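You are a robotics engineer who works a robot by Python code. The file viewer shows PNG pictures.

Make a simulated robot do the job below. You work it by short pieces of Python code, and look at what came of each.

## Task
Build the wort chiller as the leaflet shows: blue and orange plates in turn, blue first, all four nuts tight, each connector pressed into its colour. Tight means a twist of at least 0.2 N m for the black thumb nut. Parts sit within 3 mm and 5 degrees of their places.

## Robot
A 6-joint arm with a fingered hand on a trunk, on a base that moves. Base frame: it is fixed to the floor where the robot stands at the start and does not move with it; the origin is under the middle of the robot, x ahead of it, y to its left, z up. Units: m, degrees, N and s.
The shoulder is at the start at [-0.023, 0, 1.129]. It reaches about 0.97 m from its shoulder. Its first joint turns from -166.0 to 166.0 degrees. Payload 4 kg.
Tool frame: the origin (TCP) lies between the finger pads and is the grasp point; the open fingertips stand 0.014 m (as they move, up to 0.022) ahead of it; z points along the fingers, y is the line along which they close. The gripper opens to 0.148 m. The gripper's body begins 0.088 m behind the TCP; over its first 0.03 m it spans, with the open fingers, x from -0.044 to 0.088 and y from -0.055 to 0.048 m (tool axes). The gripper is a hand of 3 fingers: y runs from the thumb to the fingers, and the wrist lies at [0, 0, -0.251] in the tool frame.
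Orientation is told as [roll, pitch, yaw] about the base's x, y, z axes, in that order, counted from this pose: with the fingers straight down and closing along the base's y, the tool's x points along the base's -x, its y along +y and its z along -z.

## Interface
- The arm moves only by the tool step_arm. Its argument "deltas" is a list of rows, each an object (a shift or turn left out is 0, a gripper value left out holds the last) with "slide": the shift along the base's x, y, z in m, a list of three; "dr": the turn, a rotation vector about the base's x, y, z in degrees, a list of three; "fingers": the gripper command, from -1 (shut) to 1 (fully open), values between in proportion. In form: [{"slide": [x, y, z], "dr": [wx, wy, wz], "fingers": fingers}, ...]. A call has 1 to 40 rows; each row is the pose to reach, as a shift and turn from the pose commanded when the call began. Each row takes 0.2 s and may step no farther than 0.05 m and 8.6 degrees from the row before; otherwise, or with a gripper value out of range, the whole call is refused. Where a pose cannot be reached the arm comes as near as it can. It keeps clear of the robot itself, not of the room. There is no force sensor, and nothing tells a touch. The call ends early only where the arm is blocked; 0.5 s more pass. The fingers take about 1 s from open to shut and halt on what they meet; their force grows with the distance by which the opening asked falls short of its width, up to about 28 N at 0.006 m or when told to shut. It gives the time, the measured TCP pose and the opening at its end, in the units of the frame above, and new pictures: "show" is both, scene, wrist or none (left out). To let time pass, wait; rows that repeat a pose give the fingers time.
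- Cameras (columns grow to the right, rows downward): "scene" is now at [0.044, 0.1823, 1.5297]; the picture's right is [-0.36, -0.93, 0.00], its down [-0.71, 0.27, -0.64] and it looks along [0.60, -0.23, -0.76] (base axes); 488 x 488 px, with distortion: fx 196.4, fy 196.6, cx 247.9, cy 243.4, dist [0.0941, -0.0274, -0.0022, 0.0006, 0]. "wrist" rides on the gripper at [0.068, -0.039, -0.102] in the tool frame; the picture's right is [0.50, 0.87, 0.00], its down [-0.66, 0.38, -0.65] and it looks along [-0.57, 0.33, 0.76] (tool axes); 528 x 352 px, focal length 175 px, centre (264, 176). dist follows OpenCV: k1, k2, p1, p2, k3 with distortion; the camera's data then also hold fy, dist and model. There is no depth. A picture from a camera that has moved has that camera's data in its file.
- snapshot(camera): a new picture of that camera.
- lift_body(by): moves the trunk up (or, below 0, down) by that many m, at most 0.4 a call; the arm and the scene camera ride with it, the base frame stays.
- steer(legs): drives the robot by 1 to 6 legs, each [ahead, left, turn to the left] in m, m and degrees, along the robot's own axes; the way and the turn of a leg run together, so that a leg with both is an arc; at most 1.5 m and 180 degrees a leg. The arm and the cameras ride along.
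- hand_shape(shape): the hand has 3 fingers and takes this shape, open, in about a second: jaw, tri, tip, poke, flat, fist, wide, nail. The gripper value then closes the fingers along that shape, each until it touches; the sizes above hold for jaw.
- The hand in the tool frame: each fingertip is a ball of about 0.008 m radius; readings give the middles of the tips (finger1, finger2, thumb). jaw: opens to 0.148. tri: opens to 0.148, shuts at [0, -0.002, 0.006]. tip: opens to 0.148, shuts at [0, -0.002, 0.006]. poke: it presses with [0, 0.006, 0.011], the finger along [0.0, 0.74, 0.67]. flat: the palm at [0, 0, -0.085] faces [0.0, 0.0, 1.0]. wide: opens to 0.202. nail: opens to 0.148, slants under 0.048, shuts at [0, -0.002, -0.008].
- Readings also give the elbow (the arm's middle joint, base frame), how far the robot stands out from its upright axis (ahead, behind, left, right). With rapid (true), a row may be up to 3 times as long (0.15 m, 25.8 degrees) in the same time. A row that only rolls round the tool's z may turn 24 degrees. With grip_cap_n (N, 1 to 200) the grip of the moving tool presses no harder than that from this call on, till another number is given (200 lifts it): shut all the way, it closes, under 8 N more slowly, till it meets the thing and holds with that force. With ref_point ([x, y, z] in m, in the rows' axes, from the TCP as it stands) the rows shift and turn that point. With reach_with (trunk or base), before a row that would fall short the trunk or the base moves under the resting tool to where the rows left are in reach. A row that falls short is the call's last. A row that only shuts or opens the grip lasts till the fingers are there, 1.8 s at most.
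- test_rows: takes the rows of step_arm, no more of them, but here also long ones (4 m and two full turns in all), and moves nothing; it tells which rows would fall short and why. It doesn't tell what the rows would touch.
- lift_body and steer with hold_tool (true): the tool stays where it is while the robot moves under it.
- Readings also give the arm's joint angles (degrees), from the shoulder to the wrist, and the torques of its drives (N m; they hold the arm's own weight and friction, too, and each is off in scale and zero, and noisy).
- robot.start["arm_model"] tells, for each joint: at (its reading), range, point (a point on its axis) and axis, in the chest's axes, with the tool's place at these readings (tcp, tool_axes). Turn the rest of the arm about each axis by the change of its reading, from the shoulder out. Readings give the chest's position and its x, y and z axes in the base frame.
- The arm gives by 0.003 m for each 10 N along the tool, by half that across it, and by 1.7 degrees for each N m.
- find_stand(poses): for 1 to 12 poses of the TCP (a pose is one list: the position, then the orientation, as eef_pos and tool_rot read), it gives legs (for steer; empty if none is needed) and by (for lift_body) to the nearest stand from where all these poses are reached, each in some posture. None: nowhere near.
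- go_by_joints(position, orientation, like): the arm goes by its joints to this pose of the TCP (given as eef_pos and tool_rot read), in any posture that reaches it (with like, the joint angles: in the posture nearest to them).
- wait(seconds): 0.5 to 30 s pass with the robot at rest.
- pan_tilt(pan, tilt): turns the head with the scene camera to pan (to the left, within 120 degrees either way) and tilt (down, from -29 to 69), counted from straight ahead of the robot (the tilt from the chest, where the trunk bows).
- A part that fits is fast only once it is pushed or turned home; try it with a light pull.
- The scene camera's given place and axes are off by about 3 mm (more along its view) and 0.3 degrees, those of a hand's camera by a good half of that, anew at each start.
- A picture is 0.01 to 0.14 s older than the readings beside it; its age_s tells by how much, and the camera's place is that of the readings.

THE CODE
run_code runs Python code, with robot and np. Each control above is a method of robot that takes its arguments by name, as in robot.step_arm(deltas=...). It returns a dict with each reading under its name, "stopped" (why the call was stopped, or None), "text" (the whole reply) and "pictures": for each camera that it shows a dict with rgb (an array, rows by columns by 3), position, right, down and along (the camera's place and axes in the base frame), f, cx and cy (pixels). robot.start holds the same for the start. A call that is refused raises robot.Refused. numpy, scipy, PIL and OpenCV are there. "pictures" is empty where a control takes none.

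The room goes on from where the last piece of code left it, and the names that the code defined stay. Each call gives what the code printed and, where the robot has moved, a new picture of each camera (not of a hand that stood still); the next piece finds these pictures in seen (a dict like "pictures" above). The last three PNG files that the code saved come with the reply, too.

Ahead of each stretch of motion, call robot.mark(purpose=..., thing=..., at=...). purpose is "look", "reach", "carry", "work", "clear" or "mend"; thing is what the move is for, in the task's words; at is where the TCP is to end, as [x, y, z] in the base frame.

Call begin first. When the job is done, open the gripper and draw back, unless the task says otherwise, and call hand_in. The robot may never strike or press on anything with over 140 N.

Request:
begin()

```text
The code runs in /workdir/runs/start0.
time: 0.0
eef_pos: [0.2173, -0.3575, 1.0191]
tool_rot: [0.0, 0.0, 0.0]
finger_gap: 0.1482
shape: jaw
fingertips: [[0.0705, 0.0406, 0.0065], [-0.0713, 0.0412, 0.0063], [0.0009, -0.0825, 0.0056]]
joint angles: [58.3, 13.7, 0.0, 114.5, 8.5, 48.2, -153.8]
joint torques: [0.48, -13.63, -0.79, -5.76, 0.07, 0.04, -0.07]
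elbow: [0.0923, -0.1079, 1.472]
trunk travel left (down, up): [-0.278, 0.039]
robot x, y, heading: [0.001, -0.0014, 0.0]
stands out: [0.3, 0.276, 0.355, 0.449]
chest position: [-0.053, 0.0006, 1.1331]
chest axes: [[0.9917, 0.0, -0.1288], [0.0, 1.0, 0.0], [0.1288, 0.0, 0.9917]]
head pan, tilt: [-21.1, 49.9]
at 0 s; pictures: scene, wrist
```

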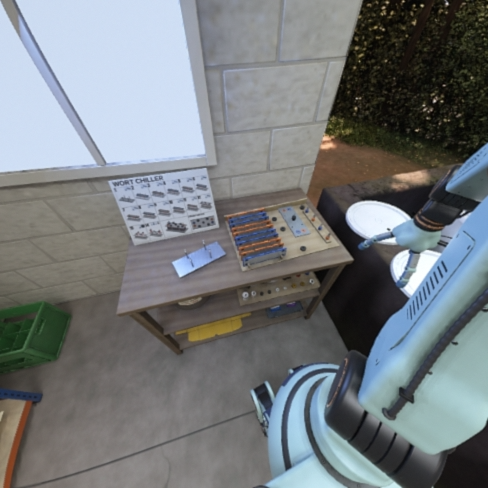

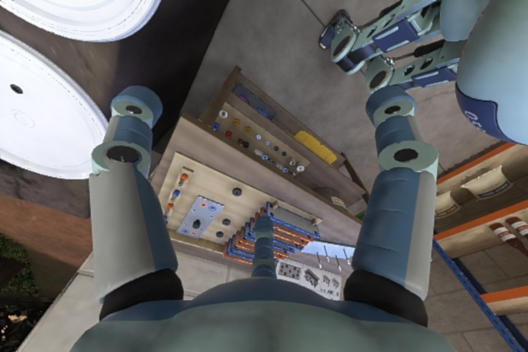

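```python
from PIL import Image
import cv2, json
s=robot.start
print({k:v for k,v in s.items() if k not in('pictures','text')})
for c,p in s['pictures'].items():
    print(c,{k:v for k,v in p.items() if k!='rgb'},p['rgb'].shape)
def crop(p,box,scale,name):
    im=Image.fromarray(p['rgb'] if isinstance(p,dict) else p).crop(box)
    im=im.resize((im.width*scale,im.height*scale),Image.LANCZOS); im.save(name)
crop(s['pictures']['scene'],(100,160,230,260),8,'a.png')
crop(s['pictures']['scene'],(160,180,360,350),5,'b.png')
crop(s['pictures']['wrist'],(140,60,380,310),4,'c.png')
```

```text
{'stopped': None, 'time': 0.0, 'eef_pos': [0.2173, -0.3575, 1.0191], 'tool_rot': [0.0, 0.0, 0.0], 'finger_gap': 0.1482, 'shape': 'jaw', 'fingertips': [[0.0705, 0.0406, 0.0065], [-0.0713, 0.0412, 0.0063], [0.0009, -0.0825, 0.0056]], 'joint angles': [58.3, 13.7, 0.0, 114.5, 8.5, 48.2, -153.8], 'joint torques': [0.48, -13.63, -0.79, -5.76, 0.07, 0.04, -0.07], 'elbow': [0.0923, -0.1079, 1.472], 'trunk travel left (down, up)': [-0.278, 0.039], 'robot x, y, heading': [0.001, -0.0014, 0.0], 'stands out': [0.3, 0.276, 0.355, 0.449], 'chest position': [-0.053, 0.0006, 1.1331], 'chest axes': [[0.9917, 0.0, -0.1288], [0.0, 1.0, 0.0], [0.1288, 0.0, 0.9917]], 'head pan, tilt': [-21.1, 49.9], 'arm_model': {'at': [58.34, 13.66, 0.0, 114.53, 8.47, 48.22, -153.8], 'range': [[-164.0, 164.0], [-84.0, 118.0], [0.0, 0.0], [2.0, 147.0], [-164.0, 164.0], [-115.0, 115.0], [-172.0, 172.0]], 'point': [[0.03, 0.0, -0.1675], [0.03, 0.0, 0.0], [0.0439, -0.0226, 0.1091], [0.0958, -0.1067, 0.3548], [0.1537, -0.2007, 0.3163], [0.2507, -0.3579, 0.171], [0.2597, -0.3579, 0.1016]], 'axis': [[0.0, 0.0, -1.0], [0.8512, 0.5248, 0.0], [0.0, 0.0, 0.0], [0.8512, 0.5248, 0.0], [0.4125, -0.669, -0.6183], [0.8897, 0.4416, 0.1157], [0.129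, 0.0, -0.9916]], 'slides': [False, False, False, False, False, False, False], 'tcp': [0.283, -0.3579, -0.0775], 'tool_axes': [[-0.9916, -0.0001, -0.129], [-0.0001, 1.0, 0.0], [0.129, 0.0, -0.9916]]}}
scene {'position': array([0.044 , 0.1823, 1.5297]), 'right': array([-0.3593, -0.9332,  0.    ]), 'down': array([-0.7136,  0.2748, -0.6444]), 'along': array([ 0.6013, -0.2316, -0.7647]), 'f': 196.4, 'cx': 247.9, 'cy': 243.4, 'fy': 196.6, 'dist': array([ 0.0941, -0.0274, -0.0022,  0.0006,  0.    ]), 'model': 'radial', 'age_s': 0.045} (488, 488, 3)
wrist {'position': array([ 0.1496, -0.3974,  1.1218]), 'right': array([-5.000e-01,  8.661e-01, -7.000e-04]), 'down': array([0.6549, 0.3786, 0.6541]), 'along': array([ 0.5668,  0.3265, -0.7564]), 'f': 174.7, 'cx': 264.0, 'cy': 176.0, 'age_s': 0.037} (352, 528, 3)
at 0 s; pictures: a.png, b.png, c.png
```

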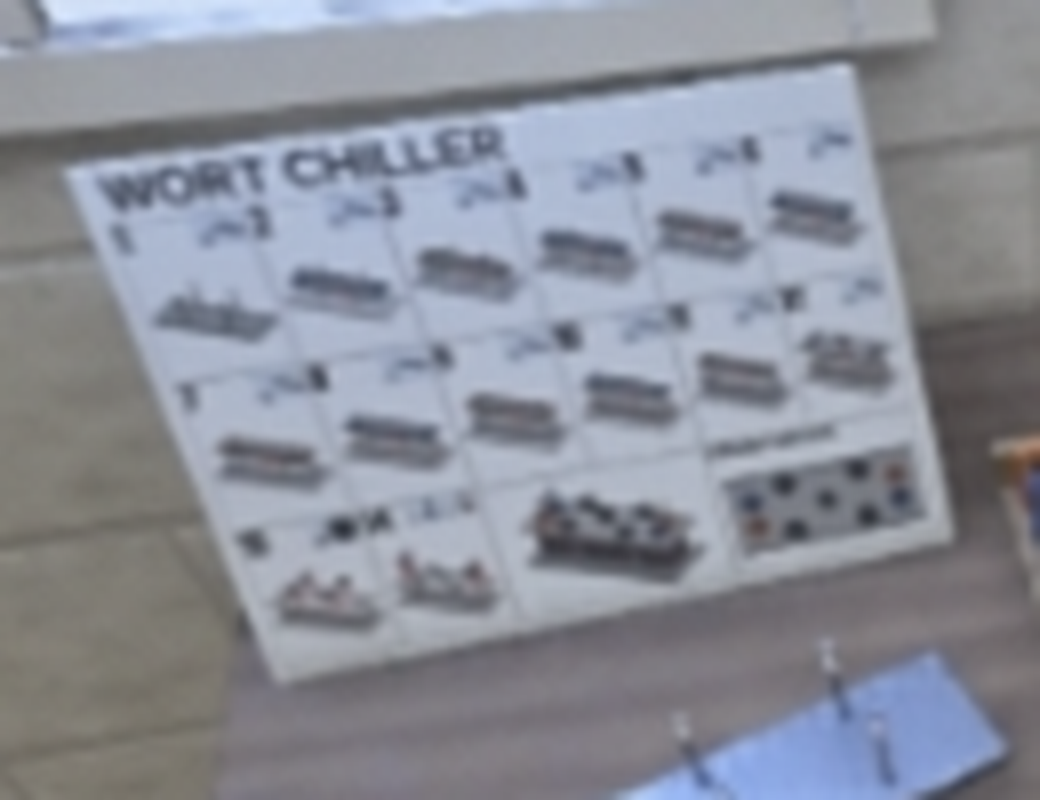

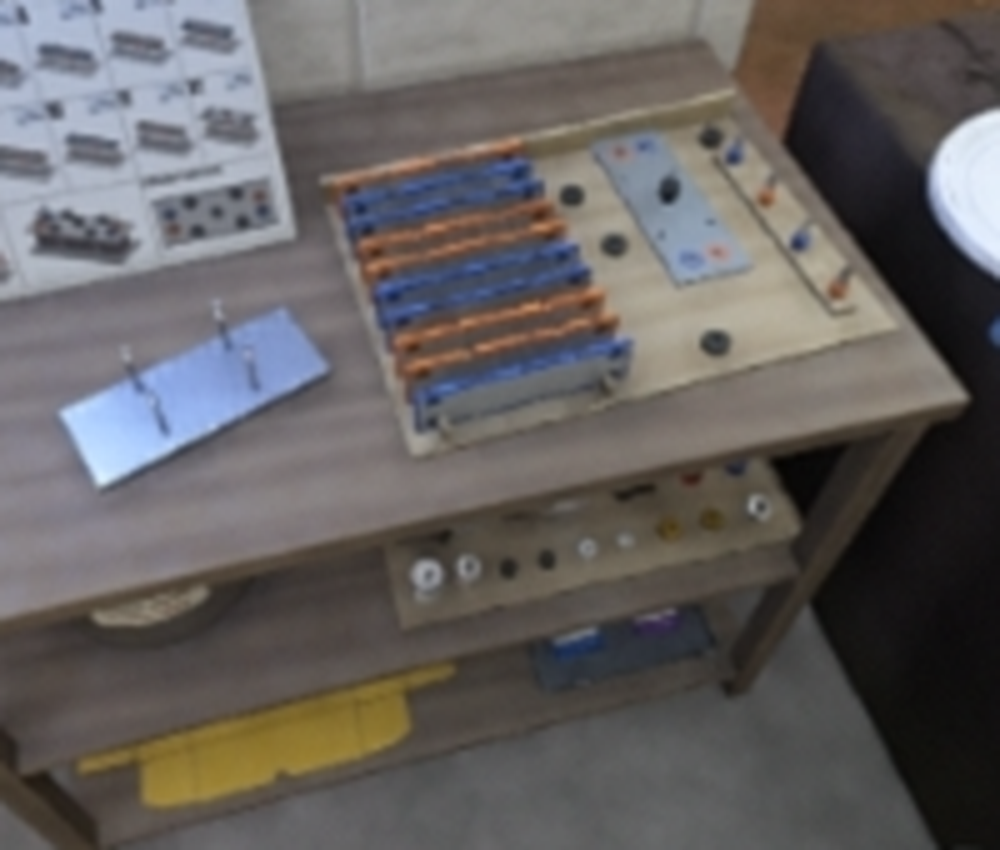

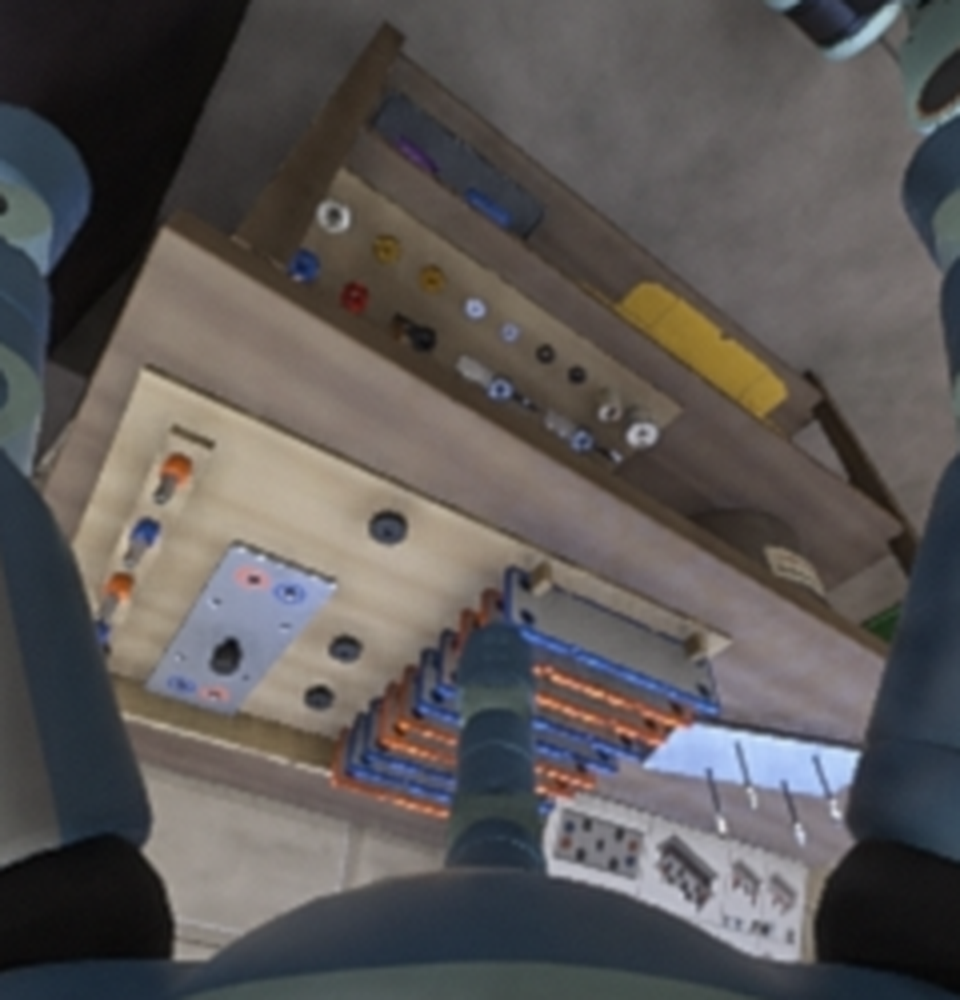

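```python
from scipy.spatial.transform import Rotation as Rot
np.set_printoptions(precision=4,suppress=True,linewidth=160)
def ray(p,u,v):
    if 'dist' in p:
        K=np.array([[p['f'],0,p['cx']],[0,p['fy'],p['cy']],[0,0,1.]])
        xy=cv2.undistortPointsIter(np.array([[[u,v]]],float),K,np.array(p['dist'],float),None,None,(3,100,1e-9))[0,0]
    else: xy=np.array([(u-p['cx'])/p['f'],(v-p['cy'])/p['f']])
    d=xy[0]*np.array(p['right'])+xy[1]*np.array(p['down'])+np.array(p['along'])
    return np.array(p['position']),d/np.linalg.norm(d)
def proj(p,X):
    X=np.atleast_2d(X)-np.array(p['position'])
    c=np.stack([X@p['right'],X@p['down'],X@p['along']],1)
    x=c[:,0]/c[:,2];y=c[:,1]/c[:,2]
    if 'dist' in p:
        k1,k2,p1,p2,k3=p['dist'];r2=x*x+y*y;f=1+k1*r2+k2*r2*r2+k3*r2**3
        x,y=x*f+2*p1*x*y+p2*(r2+2*x*x),y*f+p1*(r2+2*y*y)+2*p2*x*y
    return np.stack([p['f']*x+p['cx'],p.get('fy',p['f'])*y+p['cy']],1)
def onz(p,u,v,z):
    o,d=ray(p,u,v);return o+d*(z-o[2])/d[2]
def tri(*obs):
    A=np.zeros((3,3));b=np.zeros(3);R=[]
    for p,u,v in obs:
        o,d=ray(p,u,v);M=np.eye(3)-np.outer(d,d);A+=M;b+=M@o;R.append((M,o))
    X=np.linalg.solve(A,b)
    return X,[round(float(np.linalg.norm(M@(X-o))),4) for M,o in R]
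S0=s['pictures']['scene'];W0=s['pictures']['wrist']
def sb(x,y):return (S0,160+x/5-.5,180+y/5-.5)
def wc(x,y):return (W0,140+x/4-.5,60+y/4-.5)
for n,a,b in [('table corner',(968,402),(165,226)),('board corner',(897,326),(145,368)),('board c2',(415,455),(732,640)),('nut1',(715,343),(388,527)),('nut2',(614,244),(345,648)),('nut3',(571,195),(319,697)),('knob',(669,186),(226,657)),('red ring',(716,252),(254,579)),('blue ring',(692,260),(290,592)),('conn',(838,291),(177,467)),('platec',(630,345),(512,612)),('stud',(250,350),(752,800)),('stud',(217,305),(720,828)),('stud',(127,352),(799,838))]:
    print(n,tri(sb(*a),wc(*b)))
```

```text
table corner (array([ 0.3783, -0.4821,  0.7455]), [0.0054, 0.0054])
board corner (array([ 0.4736, -0.4715,  0.7539]), [0.0067, 0.0067])
board c2 (array([0.4968, 0.0335, 0.7642]), [0.0064, 0.0064])
nut1 (array([ 0.5117, -0.2851,  0.7684]), [0.0051, 0.0051])
nut2 (array([ 0.6692, -0.2557,  0.7682]), [0.0052, 0.0052])
nut3 (array([ 0.7567, -0.2469,  0.7672]), [0.0049, 0.0049])
knob (array([ 0.7153, -0.3445,  0.7813]), [0.0064, 0.0064])
red ring (array([ 0.6215, -0.3521,  0.7656]), [0.0052, 0.0052])
blue ring (array([ 0.6199, -0.3223,  0.767 ]), [0.0046, 0.0046])
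conn (array([ 0.5245, -0.4321,  0.7727]), [0.0046, 0.0046])
platec (array([ 0.5089, -0.1837,  0.8103]), [0.0075, 0.0075])
stud (array([0.6167, 0.1471, 0.83  ]), [0.0049, 0.0049])
stud (array([0.6794, 0.1629, 0.8308]), [0.005, 0.005])
stud (array([0.6553, 0.2492, 0.8304]), [0.0035, 0.0035])
at 0 s; pictures: none, as the robot has not moved
```

```python
for n,ps in [('far plate',[[0.83,-0.08,0.81,0,0,90]]),('near plate',[[0.51,-0.08,0.81,0,0,90]]),('base',[[0.65,0.2,0.8,0,0,0]]),('cover',[[0.72,-0.34,0.79,0,0,0]]),('nut4',[[0.84,-0.42,0.77,0,0,0]]),
  ('all',[[0.83,-0.08,0.81,0,0,90],[0.51,-0.08,0.81,0,0,90],[0.65,0.2,0.8,0,0,0],[0.72,-0.34,0.79,0,0,0],[0.84,-0.42,0.77,0,0,0]]),
  ('horiz',[[0.62,0.2,0.84,0,-90,0]]),('horiz2',[[0.62,0.2,0.84,90,0,90]]),('horiz3',[[0.62,0.2,0.84,-90,0,-90]])]:
    try:
        r=robot.find_stand(poses=ps);print(n,r['text'])
    except Exception as e: print(n,e)
for n,(u,v) in dict(tl=(117,314),tr=(353,260),br=(301,189),bp1=(172,262.5),bp2=(180,277.5),bp3=(226,254),bp4=(217,242),nut4=(302,207.5),leafl=(135,245),leafr=(219,227)).items():
    print(n,onz(S0,u,v,0.755))
crop(S0,(215,190,345,280),8,'a.png')
```

```text
far plate legs: None
by: None
near plate legs: []
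by: 0.0
base legs: [[0.15, 0.075, 0.0]]
by: 0.0
cover legs: [[0.075, -0.225, 0.0]]
by: 0.0
nut4 legs: None
by: None
all legs: None
by: None
horiz legs: []
by: 0.0
horiz2 legs: [[0.825, 0.825, 0.0]]
by: -0.2
horiz3 legs: [[0.825, 0.825, 0.0]]
by: -0.2
tl [0.5023 0.5446 0.755 ]
tr [ 0.3796 -0.4768  0.755 ]
br [ 0.9644 -0.5476  0.755 ]
bp1 [0.6716 0.3237 0.755 ]
bp2 [0.5764 0.3013 0.755 ]
bp3 [0.6282 0.073  0.755 ]
bp4 [0.7194 0.0936 0.755 ]
nut4 [ 0.7992 -0.4574  0.755 ]
leafl [0.8451 0.4777 0.755 ]
leafr [0.8211 0.0543 0.755 ]
at 0 s; pictures: scene, wrist, a.png
```

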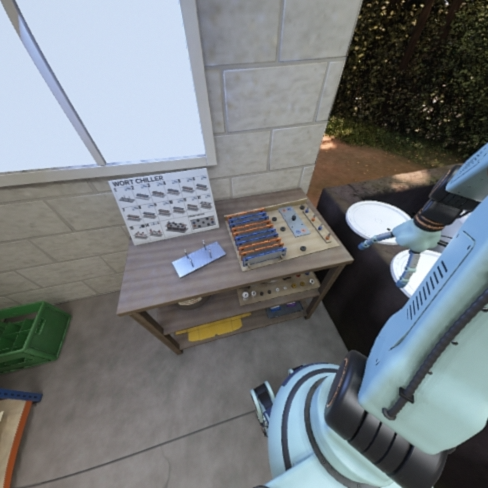

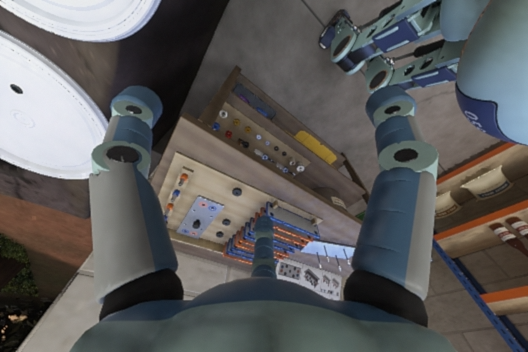

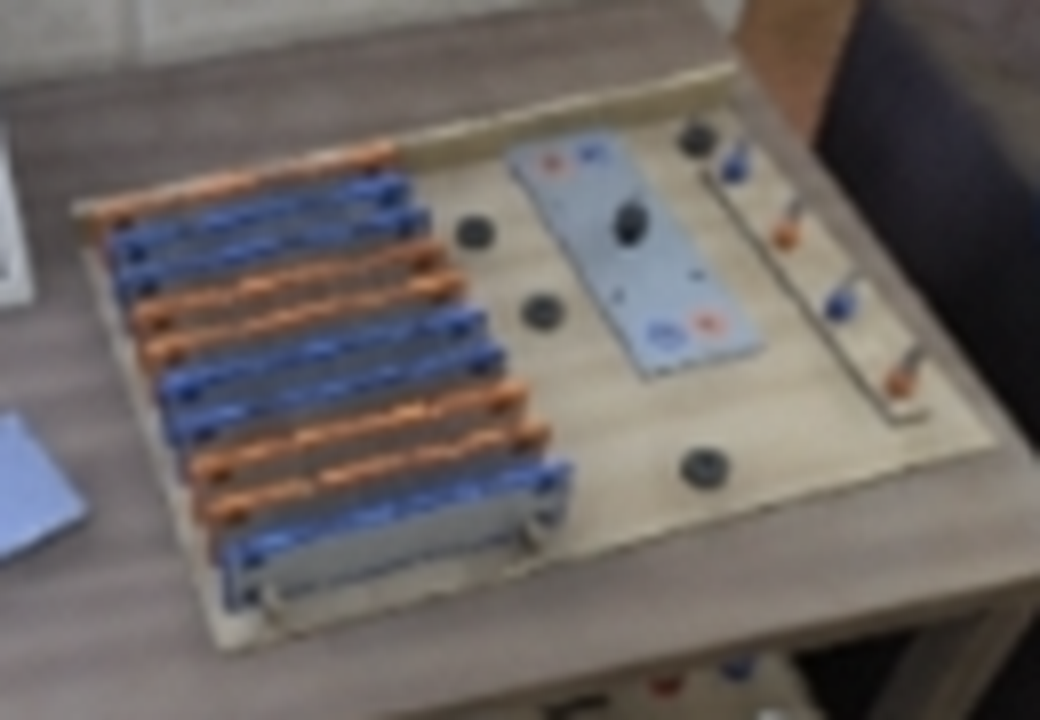

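```python
R0=np.diag([-1.,1,-1])
def Rof(rpy): return Rot.from_euler('xyz',rpy,degrees=True).as_matrix()@R0
def rpyof(R): return Rot.from_matrix(R@R0.T).as_euler('xyz',degrees=True)
cur=dict(p=np.array(s['eef_pos']),R=Rof(s['tool_rot']))
def test(p,R):
    rv=Rot.from_matrix(R@cur['R'].T).as_rotvec(degrees=True)
    r=robot.test_rows(deltas=[dict(slide=list(map(float,np.array(p)-cur['p'])),dr=list(map(float,rv)))])
    return r
for x in (0.6,0.65,0.7,0.75,0.8,0.85):
    r=test([x,-0.08,0.81],Rof([0,0,0]));print(x,r['text'])
print(r.keys())
for x in (0.7,0.75,0.8,0.85):
    print(x,robot.find_stand(poses=[[x,-0.08,0.81,0,0,0]])['text'])
```

```text
0.6 every row is in reach
fingertips at the last pose, as now bent (base frame): [[0.529, -0.039, 0.804], [0.671, -0.039, 0.804], [0.6, -0.162, 0.804]]
0.65 every row is in reach
fingertips at the last pose, as now bent (base frame): [[0.579, -0.039, 0.804], [0.721, -0.039, 0.804], [0.65, -0.162, 0.804]]
0.7 would fall short: row 1 (row 1: the arm is stretched; short by 0.008 m and 0.0 degrees; no clear posture reaches the last pose from here; it does with the base 0.1 m ahead and 0.0 to the left; it does with the tool turned by [0.0, -15.0, 0.0] degrees about the base axes; with reach_with the robot looks for a place from which the rows are in reach)
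fingertips at the last pose, as now bent (base frame): [[0.629, -0.039, 0.804], [0.771, -0.039, 0.804], [0.7, -0.162, 0.804]]
0.75 would fall short: row 1 (row 1: the arm is stretched; short by 0.072 m and 0.0 degrees; no clear posture reaches the last pose from here; it does with the base 0.2 m ahead and 0.0 to the left; it does with the tool turned by [0.0, -30.0, 0.0] degrees about the base axes; with reach_with the robot looks for a place from which the rows are in reach)
fingertips at the last pose, as now bent (base frame): [[0.679, -0.039, 0.804], [0.821, -0.039, 0.804], [0.75, -0.162, 0.804]]
0.8 would fall short: row 1 (row 1: the arm is stretched; short by 0.13 m and 0.0 degrees; no clear posture reaches the last pose from here; it does with the base 0.2 m ahead and 0.0 to the left; with reach_with the robot looks for a place from which the rows are in reach)
fingertips at the last pose, as now bent (base frame): [[0.729, -0.039, 0.804], [0.871, -0.039, 0.804], [0.8, -0.162, 0.804]]
0.85 would fall short: row 1 (row 1: the arm is stretched; short by 0.189 m and 0.0 degrees; no clear posture reaches the last pose from here; it does with the base 0.3 m ahead and 0.0 to the left; with reach_with the robot looks for a place from which the rows are in reach)
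fingertips at the last pose, as now bent (base frame): [[0.779, -0.039, 0.804], [0.921, -0.039, 0.804], [0.85, -0.162, 0.804]]
dict_keys(['stopped', 'text', 'would fall short', 'fingertips at the last pose, as now bent (base frame)', 'pictures'])
0.7 legs: [[0.15, 0.075, 0.0]]
by: 0.0
0.75 legs: [[0.15, 0.075, 0.0]]
by: 0.0
0.8 legs: [[0.15, 0.075, 0.0], [0.0, 0.0, 60.0]]
by: 0.0
0.85 legs: None
by: None
at 0 s; pictures: scene, wrist
```

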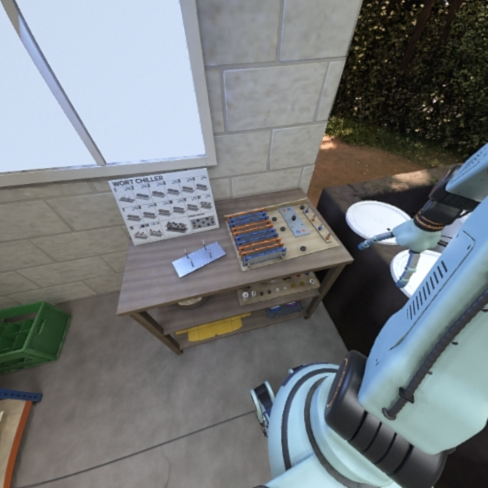

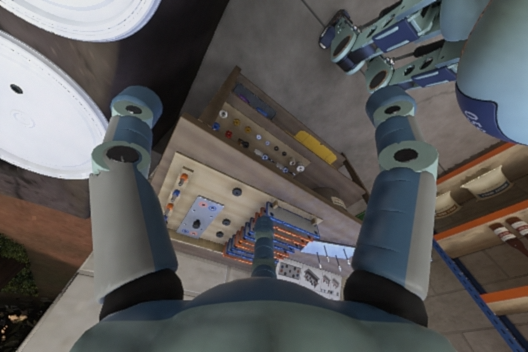

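```python
crop(S0,(110,250,410,488),4,'a.png')
crop(W0,(280,0,528,160),4,'b.png')
for n,(u,v,z) in dict(legL=(181,353,0),legR=(307,318,0),cab1=(322,300,0),cab2=(348,350,0),cabtop=(322,189,0.75),wheel=(266,383,0.05),wheel2=(252,390,0.05),wheel3=(266,435,0.05)).items():
    print(n,onz(S0,u,v,z))
for n,(u,v,z) in dict(legR=(237,66,0),w=(320,42,0.03),w2=(340,10,0.03),cab=(204,60,0),cab2=(222,5,0)).items():
    print(n,onz(W0,u,v,z))
```

```text
legL [0.5021 0.4926 0.    ]
legR [ 0.3926 -0.4336  0.    ]
cab1 [ 0.4738 -0.6242  0.    ]
cab2 [ 0.1165 -0.5749  0.    ]
cabtop [ 0.9181 -0.6777  0.75  ]
wheel [0.1415 0.0282 0.05  ]
wheel2 [0.1414 0.1191 0.05  ]
wheel3 [-0.0531  0.1185  0.05  ]
legR [ 0.3721 -0.4413  0.    ]
w [ 0.0665 -0.1252  0.03  ]
w2 [-0.0667 -0.1253  0.03  ]
cab [ 0.4358 -0.6069  0.    ]
cab2 [ 0.1865 -0.6001  0.    ]
at 0 s; pictures: a.png, b.png
```

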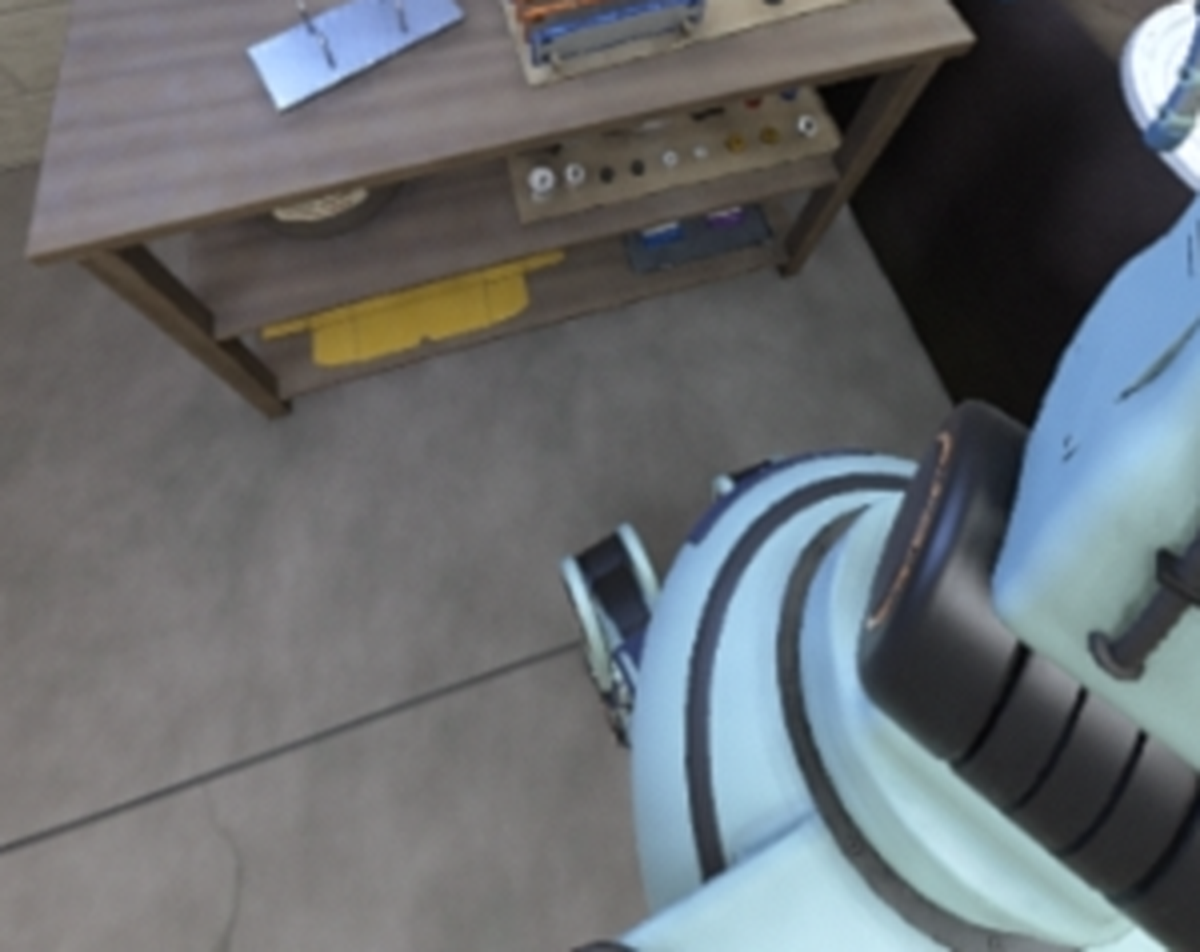

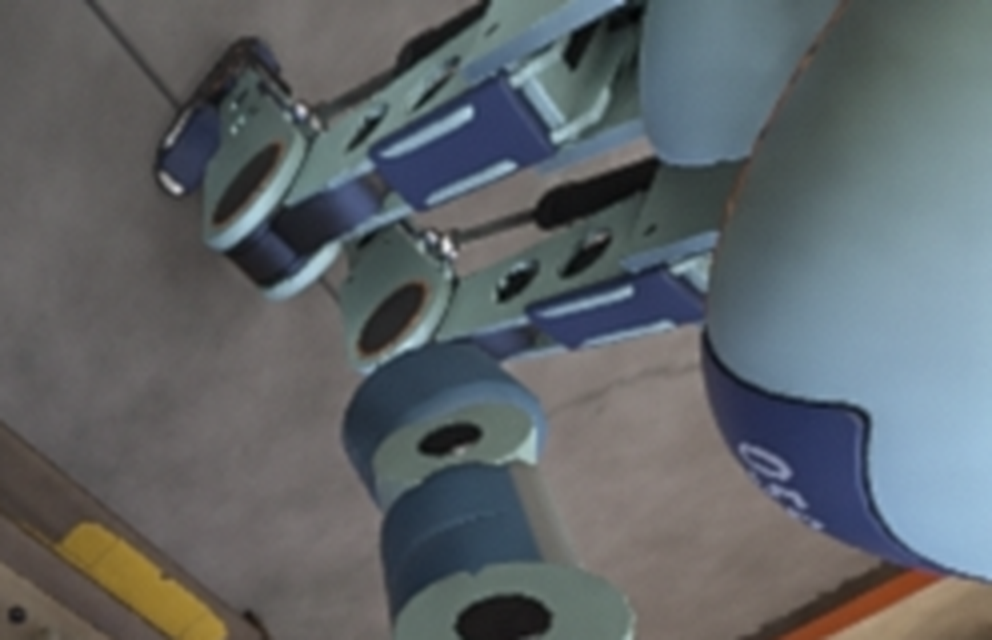

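```python
def sb2(x,y):return (S0,110+x/4-.5,250+y/4-.5)
def wc2(x,y):return (W0,280+x/4-.5,y/4-.5)
print('left knee',tri(sb2(605,565),wc2(420,375)))
print('right knee',tri(sb2(722,487),wc2(290,290)))
print('patch corner',tri(sb2(870,452),wc2(705,335)), tri(sb2(695,542),wc2(930,575)))
for (x,y) in [(705,335),(720,430),(790,510),(900,570),(760,140),(835,5),(645,130)]:
    o,d=ray(*wc2(x,y)); t=(0-o[1])/d[1]; print((x,y),o+t*d)
for (x,y) in [(690,535),(740,485),(800,455),(860,450),(650,620),(635,760)]:
    o,d=ray(*sb2(x,y)); print((x,y),[ (o+d*(z-o[2])/d[2]) for z in (1.0,0.9,0.8)])
for x in np.arange(0.72,0.88,0.02):
  for y in (-0.08,-0.42):
    print(round(x,2),y,robot.find_stand(poses=[[float(x),y,0.81,0,0,0]])['text'].replace('\n',' '))
```

```text
left knee (array([0.0961, 0.0984, 0.413 ]), [0.0053, 0.0053])
right knee (array([ 0.1104, -0.0606,  0.4068]), [0.0077, 0.0077])
patch corner (array([ 0.0644, -0.0925,  0.8104]), [0.0079, 0.0079]) (array([0.0674, 0.0681, 0.8461]), [0.0011, 0.0011])
(705, 335) [0.0278 0.     0.7139]
(720, 430) [0.0624 0.     0.7697]
(790, 510) [0.0791 0.     0.8289]
(900, 570) [0.0811 0.     0.8785]
(760, 140) [-0.0615  0.      0.6294]
(835, 5) [-0.1252 -0.      0.5911]
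(645, 130) [-0.0641  0.      0.5434]
(690, 535) [array([0.0665, 0.0951, 1.    ]), array([0.0707, 0.0786, 0.9   ]), array([0.0749, 0.0621, 0.8   ])]
(740, 485) [array([0.0763, 0.0586, 1.    ]), array([0.0824, 0.0352, 0.9   ]), array([0.0885, 0.0118, 0.8   ])]
(800, 455) [array([0.0768, 0.0194, 1.    ]), array([ 0.083 , -0.0113,  0.9   ]), array([ 0.0892, -0.0421,  0.8   ])]
(860, 450) [array([ 0.0674, -0.0138,  1.    ]), array([ 0.0718, -0.0509,  0.9   ]), array([ 0.0762, -0.0879,  0.8   ])]
(650, 620) [array([0.0435, 0.1302, 1.    ]), array([0.0434, 0.1204, 0.9   ]), array([0.0433, 0.1105, 0.8   ])]
(635, 760) [array([0.0025, 0.158 , 1.    ]), array([-0.0053,  0.1534,  0.9   ]), array([-0.0131,  0.1488,  0.8   ])]
0.72 -0.08 legs: [[0.15, 0.075, 0.0]] by: 0.0
0.72 -0.42 legs: [[0.075, -0.225, 0.0], [0.0, 0.0, 60.0]] by: 0.0
0.74 -0.08 legs: [[0.15, 0.075, 0.0]] by: 0.0
0.74 -0.42 legs: [[0.075, -0.225, 0.0], [0.0, 0.0, 90.0]] by: -0.1
0.76 -0.08 legs: [[0.15, 0.075, 0.0]] by: 0.0
0.76 -0.42 legs: None by: None
0.78 -0.08 legs: [[0.15, 0.075, 0.0]] by: 0.0
0.78 -0.42 legs: None by: None
0.8 -0.08 legs: [[0.15, 0.075, 0.0], [0.0, 0.0, 60.0]] by: 0.0
0.8 -0.42 legs: None by: None
0.82 -0.08 legs: [[0.15, 0.075, 0.0], [0.0, 0.0, 90.0]] by: 0.0
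0.82 -0.42 legs: None by: None
0.84 -0.08 legs: None by: None
0.84 -0.42 legs: None by: None
0.86 -0.08 legs: None by: None
0.86 -0.42 legs: None by: None
0.88 -0.08 legs: None by: None
0.88 -0.42 legs: None by: None
at 0 s; pictures: scene, wrist
```

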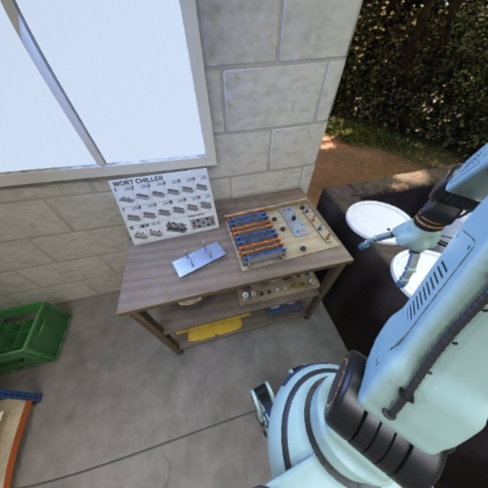

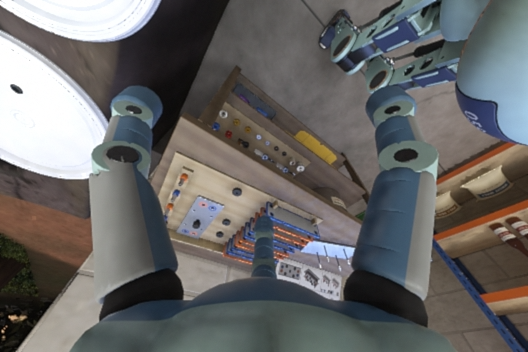

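```python
from scipy.optimize import least_squares
AM=s['arm_model']; JI=[0,1,3,4,5,6]
q0=np.array(AM['at'])[JI]; PT=np.array(AM['point'])[JI]; AX=np.array(AM['axis'])[JI]; AX/=np.linalg.norm(AX,axis=1)[:,None]
RNG=np.array(AM['range'])[JI]; T0p=np.array(AM['tcp']); T0R=Rot.from_matrix(np.array(AM['tool_axes']).T).as_matrix()
def fk_chest(q):
    R=np.eye(3);t=np.zeros(3);pts=[]
    for i in range(6):
        pts.append(R@PT[i]+t)
        Ri=Rot.from_rotvec(AX[i]*np.radians(q[i]-q0[i])).as_matrix()
        ti=PT[i]-Ri@PT[i]
        t=R@ti+t;R=R@Ri
    return R@T0p+t,R@T0R,np.array(pts)
def chest_for(x,y,h,dz=0):
    Rz=Rot.from_euler('z',h,degrees=True).as_matrix()
    return np.array([x,y,0])+Rz@np.array([-0.054,0.002,1.1331+dz]),Rz@np.array(s['chest axes']).T
def ik(p,R,chest,seed):
    cp,cR=chest;pl=cR.T@(np.array(p)-cp);Rl=cR.T@R
    def f(q):
        a,b,_=fk_chest(q);return np.r_[(a-pl)*1000,Rot.from_matrix(b@Rl.T).as_rotvec(degrees=True)*3]
    r=least_squares(f,seed,x_scale=10)
    return r.x,np.abs(r.fun).max()
def Rz(a):return Rot.from_euler('z',a,degrees=True).as_matrix()
def Ry(a):return Rot.from_euler('y',a,degrees=True).as_matrix()
def Rx(a):return Rot.from_euler('x',a,degrees=True).as_matrix()
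print(fk_chest(q0)[0], np.array(s['chest axes']).T@T0p+s['chest position'])
for st in [(0.2,-0.13,-6.8),(0.2,-0.2,-6.8),(0.2,0,-6.8)]:
    ch=chest_for(*st);print(st)
    for n,p,R,seed in [('near',[0.51,-0.08,0.82],Rof([0,0,83]),[0,10,110,0,50,-170]),('far',[0.8,-0.11,0.82],Rof([0,0,83]),[0,50,60,0,50,-170]),
      ('placeUp',[0.62,0.193,0.81],Rz(12.8)@Ry(-90)@Rof([0,0,90]),[-40,60,110,30,-90,-170]),
      ('placeUpHi',[0.62,0.193,0.87],Rz(12.8)@Ry(-90)@Rof([0,0,90]),[-40,60,110,30,-90,-170]),
      ('placeDn',[0.62,0.193,0.81],Rz(12.8)@Ry(-90)@Rof([0,0,-90]),[-40,60,110,30,-90,0]),
      ('nut4',[0.8,-0.457,0.77],Rof([0,0,-90]),[20,60,40,0,60,0]),('conL',[0.65,0.29,0.83],Rof([0,0,-90]),[-40,60,40,0,60,0])]:
        q,e=ik(p,R,ch,seed);print(' ',n,q.round(0),round(e,1))
```

```text
[ 0.283  -0.3579 -0.0775] [ 0.2177 -0.3573  1.0198]
(0.2, -0.13, -6.8)
  near [ -14.   29.  136.  -13.    8. -152.] 0.0
  far [  -8.   54.   72.   -1.   47. -171.] 0.0
  placeUp [ -54.   76.  113.   35. -105. -177.] 0.0
  placeUpHi [ -55.   67.  121.   36. -104. -178.] 0.0
  placeDn [ -54.   76.  113.   35. -105.    3.] 0.0
  nut4 [ 21.  77.  30.   3.  66. -29.] 0.0
  conL [-48.  56.  71.  -7.  49.  46.] 0.0
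(0.2, -0.2, -6.8)
  near [ -25.   31.  133.  -18.   10. -137.] 0.0
  far [ -15.   54.   70.   -2.   48. -164.] 0.0
  placeUp [ -61.   77.  104.   41.  -98. -182.] 0.0
  placeUpHi [ -62.   67.  112.   42.  -97. -183.] 0.0
  placeDn [-61.  77. 104.  41. -98.  -2.] 0.0
  nut4 [ 16.  68.  50.   2.  55. -24.] 0.0
  conL [-52.  65.  52.  -7.  59.  49.] 0.0
(0.2, 0, -6.8)
  near [   7.   29.  135.    6.    9. -193.] 0.0
  far [   4.   55.   69.    1.   49. -184.] 0.0
  placeUp [ -35.   78.  125.   17. -120. -176.] 0.0
  placeUpHi [ -36.   69.  134.   18. -119. -175.] 0.0
  placeDn [ -35.   78.  125.   17. -120.    4.] 0.0
  nut4 [ 29.  86.  12.   4.  66. -37.] 24.3
  conL [-38.  45.  92.  -8.  37.  37.] 0.0
at 0 s; pictures: none, as the robot has not moved
```

```python
crop(S0,(310,160,470,320),6,'a.png')
for z in (0.6,0.7,0.8,0.9):
    A=np.array([onz(S0,u,v,z) for u,v in [(346,215),(352,204),(370,200),(395,207),(355,235)]])
    B=np.array([onz(W0,u,v,z) for u,v in [(0,32),(50,55),(95,105),(105,135),(85,175),(50,178),(0,160)]])
    def circ(P):
        M=np.c_[2*P[:,:2],np.ones(len(P))];c=np.linalg.lstsq(M,(P[:,:2]**2).sum(1),rcond=None)[0];return c[:2],np.sqrt(c[2]+c[0]**2+c[1]**2)
    print(z,circ(A),circ(B))
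```

```text
0.6 (array([ 0.6317, -0.9742]), np.float64(0.22126874567170574)) (array([ 0.7083, -0.9608]), np.float64(0.26391637844560223))
0.7 (array([ 0.5685, -0.8498]), np.float64(0.19746873000302517)) (array([ 0.6013, -0.8529]), np.float64(0.21333830668523146))
0.8 (array([ 0.5053, -0.7254]), np.float64(0.17366871433434533)) (array([ 0.4942, -0.7449]), np.float64(0.16276023492486502))
0.9 (array([ 0.4421, -0.601 ]), np.float64(0.14986869866566713)) (array([ 0.3871, -0.6369]), np.float64(0.11218216316449474))
at 0 s; pictures: a.png
```

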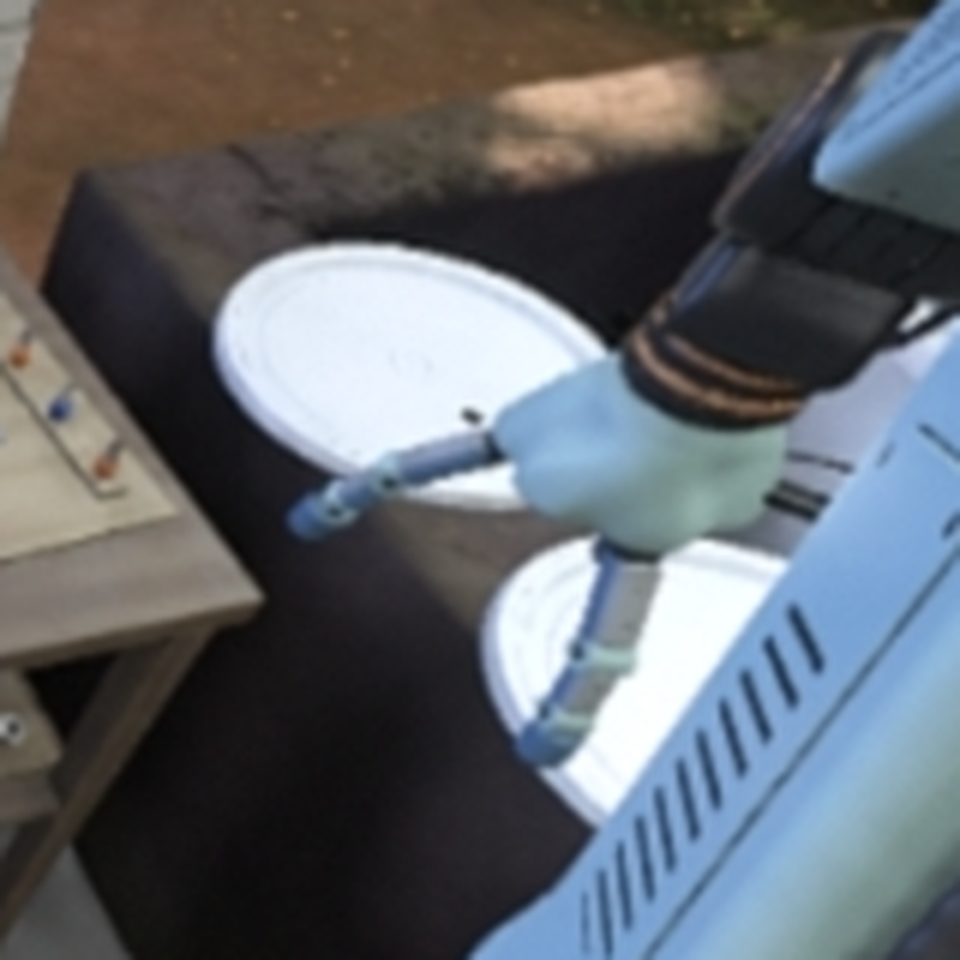

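```python
LOG=[]
def upd(r):
    global last
    last=r
    if 'eef_pos' in r:
        cur['p']=np.array(r['eef_pos']);cur['R']=Rof(r['tool_rot'])
    return r
robot.mark(purpose='reach',thing='plates on the table',at=[0.37,-0.53,1.02])
r=upd(robot.steer(legs=[[0.2,-0.14,-6.8]]));print(r['text'])
S1=r['pictures']['scene']
```

```text
time: 6.3
eef_pos: [0.3295, -0.4873, 1.0195]
tool_rot: [-0.1, -0.1, -5.3]
finger_gap: 0.1482
shape: jaw
fingertips: [[0.0705, 0.0406, 0.0065], [-0.0713, 0.0412, 0.0063], [0.0009, -0.0825, 0.0056]]
joint angles: [58.3, 13.7, 0.0, 114.5, 8.5, 48.2, -153.8]
joint torques: [0.49, -13.74, -0.74, -5.88, 0.05, 0.06, -0.09]
elbow: [0.2237, -0.2266, 1.4718]
trunk travel left (down, up): [-0.278, 0.039]
robot x, y, heading: [0.1446, -0.1137, -5.5]
stands out: [0.3, 0.276, 0.355, 0.449]
chest position: [0.094, -0.1069, 1.1324]
chest axes: [[0.9875, -0.0912, -0.1288], [0.0919, 0.9958, 0.0], [0.1283, -0.0118, 0.9917]]
head pan, tilt: [-21.1, 49.9]
stopped in leg 1: the robot was blocked (the scanner: something stands in the base's way); the commanded pose is now the measured one
at 6 s; pictures: scene, wrist
```

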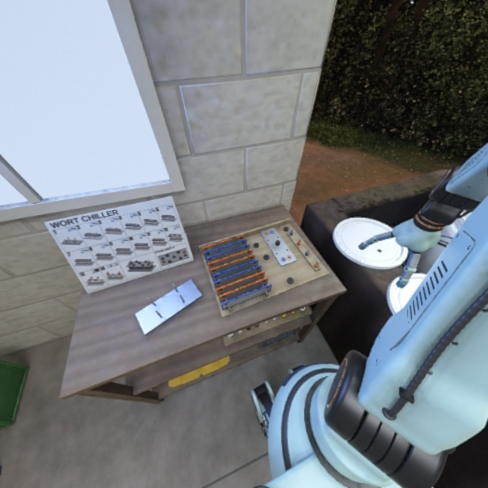

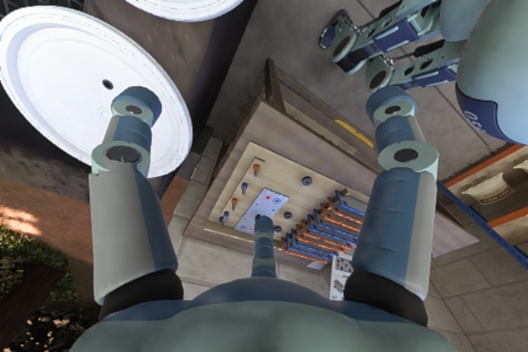

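```python
W1=seen['wrist'] if 'wrist' in seen else None
crop(S1,(40,190,210,340),6,'a.png')
crop(S1,(190,210,340,330),7,'b.png')
crop(W1,(190,120,370,300),6,'c.png')
for n,a,b in [('tl',(108,181),(44,222)),('tr',(206.5,168),(171,196)),('br',(219,227),(193,260)),('bl',(135,245),(87,293))]:
    print(n,tri((S0,*a),(S1,*b)))
```

```text
tl (array([0.9906, 0.469 , 1.0217]), [0.0004, 0.0004])
tr (array([0.9425, 0.0482, 1.0338]), [0.001, 0.001])
br (array([0.7959, 0.0583, 0.78  ]), [0.0001, 0.0001])
bl (array([0.8279, 0.4722, 0.7737]), [0.0019, 0.0019])
at 6 s; pictures: a.png, b.png, c.png
```

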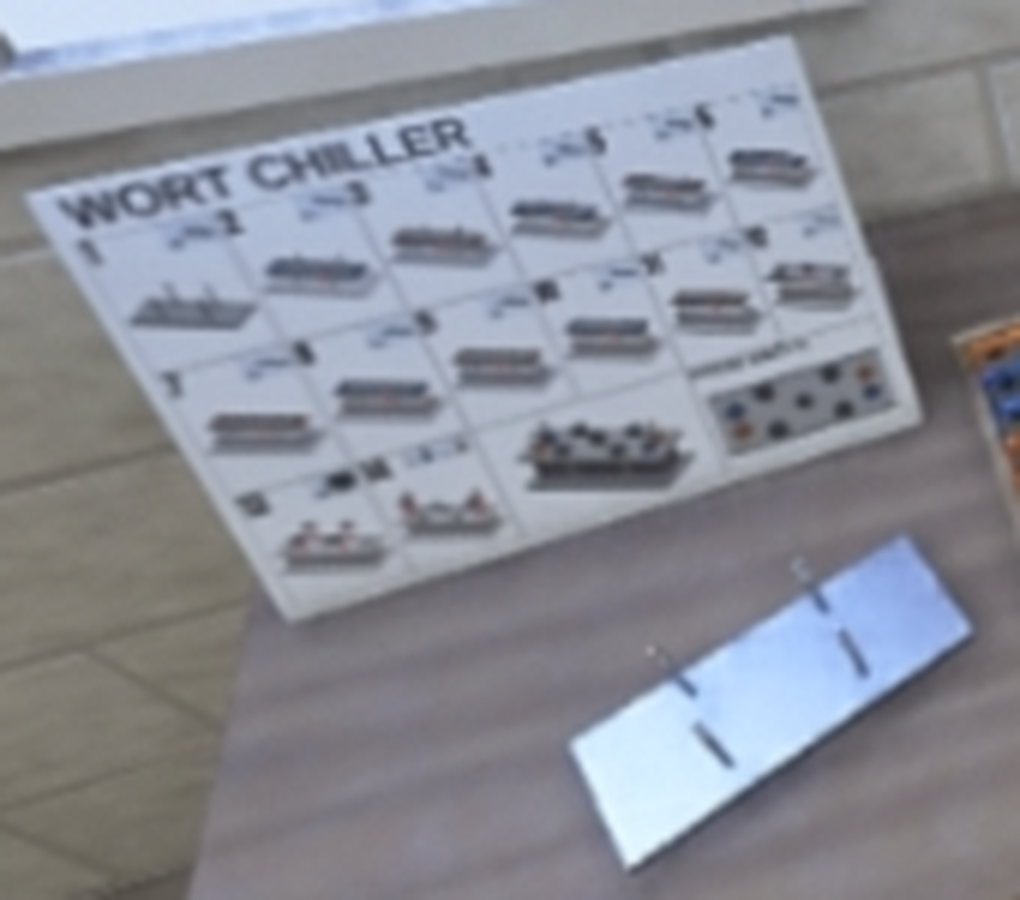

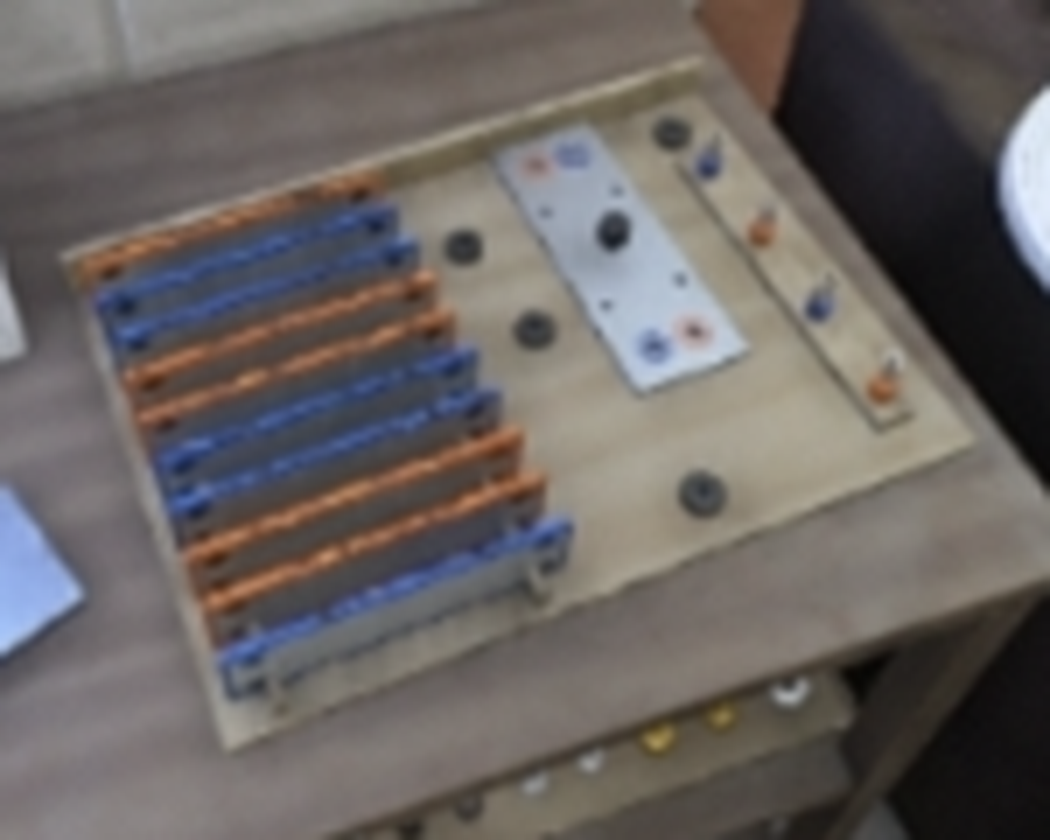

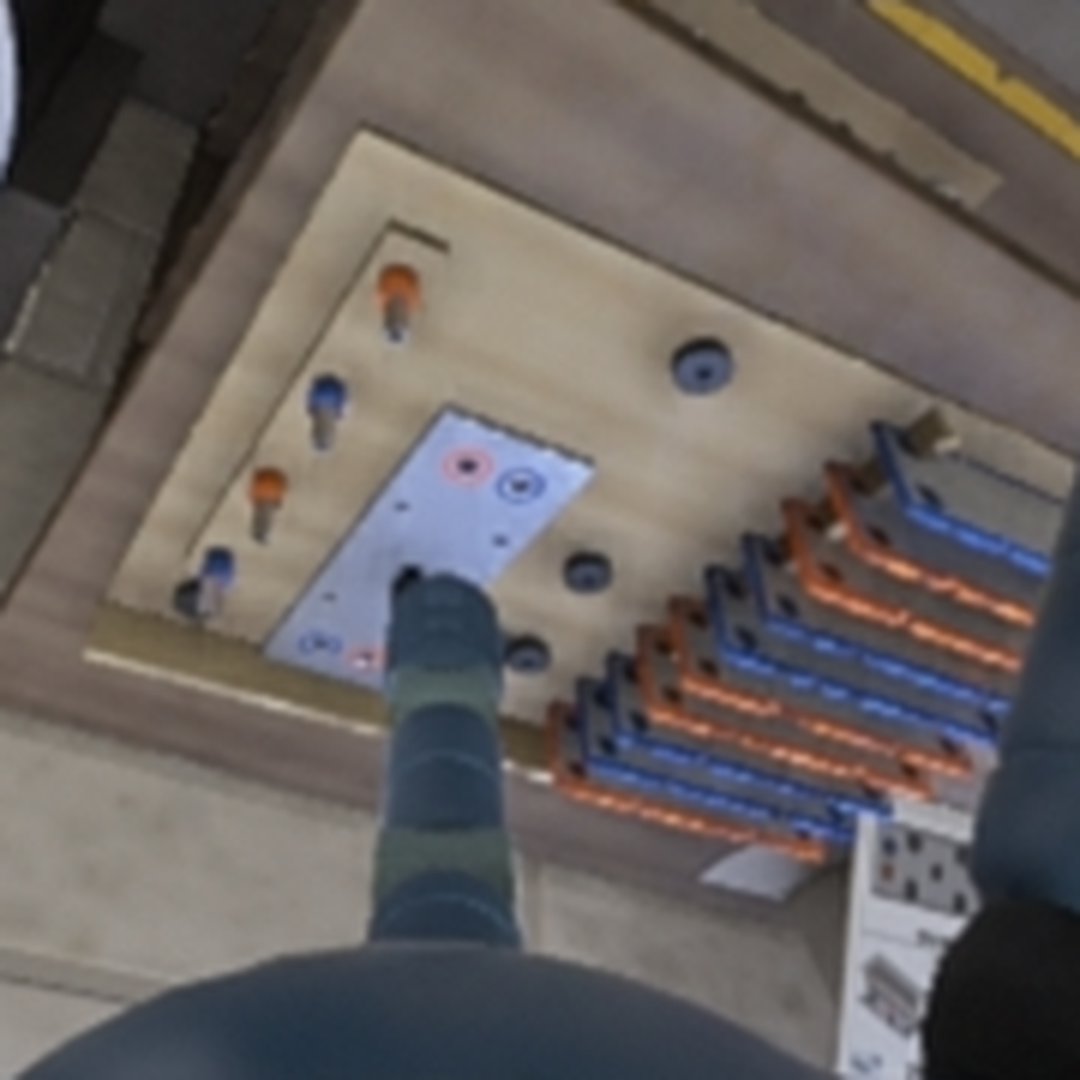

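```python
from scipy.interpolate import CubicSpline, PchipInterpolator
from scipy.spatial.transform import Slerp, RotationSpline
cmd=dict(p=cur['p'].copy(),R=cur['R'].copy(),g=1.0)
PICS={}
def ang(Ra,Rb): return np.degrees(Rot.from_matrix(Ra@Rb.T).magnitude())
def plan(wps,v=0.04,w=7.0,start=None,blend=0.03,ease=True):
    """wps: list of (p,R,g or None). polyline with rounded corners -> list of (p,R,g)"""
    st=start or cmd
    P=[np.array(st['p'])];RR=[st['R']];G=[st['g']]
    for wp in wps:
        P.append(np.array(wp[0],float) if wp[0] is not None else P[-1]);RR.append(wp[1] if len(wp)>1 and wp[1] is not None else RR[-1]);G.append(wp[2] if len(wp)>2 and wp[2] is not None else G[-1])
    vs=v if hasattr(v,'__len__') else [v]*len(wps)
    T=[0]
    for i in range(1,len(P)): T.append(T[-1]+max(np.linalg.norm(P[i]-P[i-1])/vs[i-1],ang(RR[i],RR[i-1])/w,1e-3))
    T=np.array(T);P=np.array(P);sl=Slerp(T,Rot.from_matrix(np.array(RR)))
    tot=T[-1]
    n=max(1,int(np.ceil(tot+(1.0 if ease and tot>1.5 else 0))))
    if n>2 and ease:
        wts=np.ones(n);wts[0]=0.55;wts[-1]=0.45
    else: wts=np.ones(n)
    ts=np.cumsum(wts)/wts.sum()*tot
    out=[]
    for t in ts:
        t=min(t,tot)
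        out.append((np.array([np.interp(t,T,P[:,k]) for k in range(3)]),sl(t).as_matrix(),float(np.interp(t,T,G))))
    return out
def torows(seq,st=None):
    st=st or cmd
    return [dict(slide=[float(x) for x in p-st['p']],dr=[float(x) for x in Rot.from_matrix(R@st['R'].T).as_rotvec(degrees=True)],fingers=float(np.clip(g,-1,1))) for p,R,g in seq]
def brief(r):
    return f"t={r['time']} p={r['eef_pos']} rot={r['tool_rot']} gap={r['finger_gap']} q={r['joint angles']} stopped={r['stopped']}"
def run(seq,show=None,check=True,**kw):
    if check:
        t=robot.test_rows(deltas=torows(seq[:40]))
        if t.get('would fall short'): print('NOT RUN:',t['text']);return None
    while seq:
        part,seq=seq[:40],seq[40:]
        a=dict(deltas=torows(part),**kw)
        if show and not seq:a['show']=show
        r=upd(robot.step_arm(**a))
        cmd['p'],cmd['R'],cmd['g']=part[-1][0].copy(),part[-1][1].copy(),part[-1][2]
        if r['stopped'] or 'short' in r['text']:
            print(r['text']);cmd['p']=cur['p'].copy();cmd['R']=cur['R'].copy();return r
    print(brief(r),'err mm',((cur['p']-cmd['p'])*1000).round(1),'deg',round(ang(cur['R'],cmd['R']),2))
    return r
def move(wps,show=None,v=0.04,w=7.0,check=True,**kw): return run(plan(wps,v,w),show,check,**kw)
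def snap(name,cam='wrist'):
    r=robot.snapshot(camera=cam);p=r['pictures'][cam];p['tp']=cur['p'].copy();p['tR']=cur['R'].copy();p['tips']=last.get('fingertips');PICS[name]=p;return p
def big(p,name='a.png',sc=3,box=None):
    h,w_=p['rgb'].shape[:2];crop(p,box or (0,0,w_,h),sc,name)
robot.mark(purpose='look',thing='base plate with studs and leaflet',at=[0.56,0.0,0.92])
r=move([([0.47,-0.3,0.97],Rof([0,0,-5])),([0.56,0.0,0.92],Rof([0,0,0]))])
big(snap('w2'))
```

```text
t=9.6 p=[0.5603, -0.0003, 0.9191] rot=[-0.1, 0.1, -0.1] gap=0.1482 q=[-19.7, 23.4, 0.0, 114.8, -4.5, 35.0, -72.0] stopped=None err mm [ 0.3 -0.3 -0.9] deg 0.17
at 10 s; pictures: scene, wrist, a.png
```

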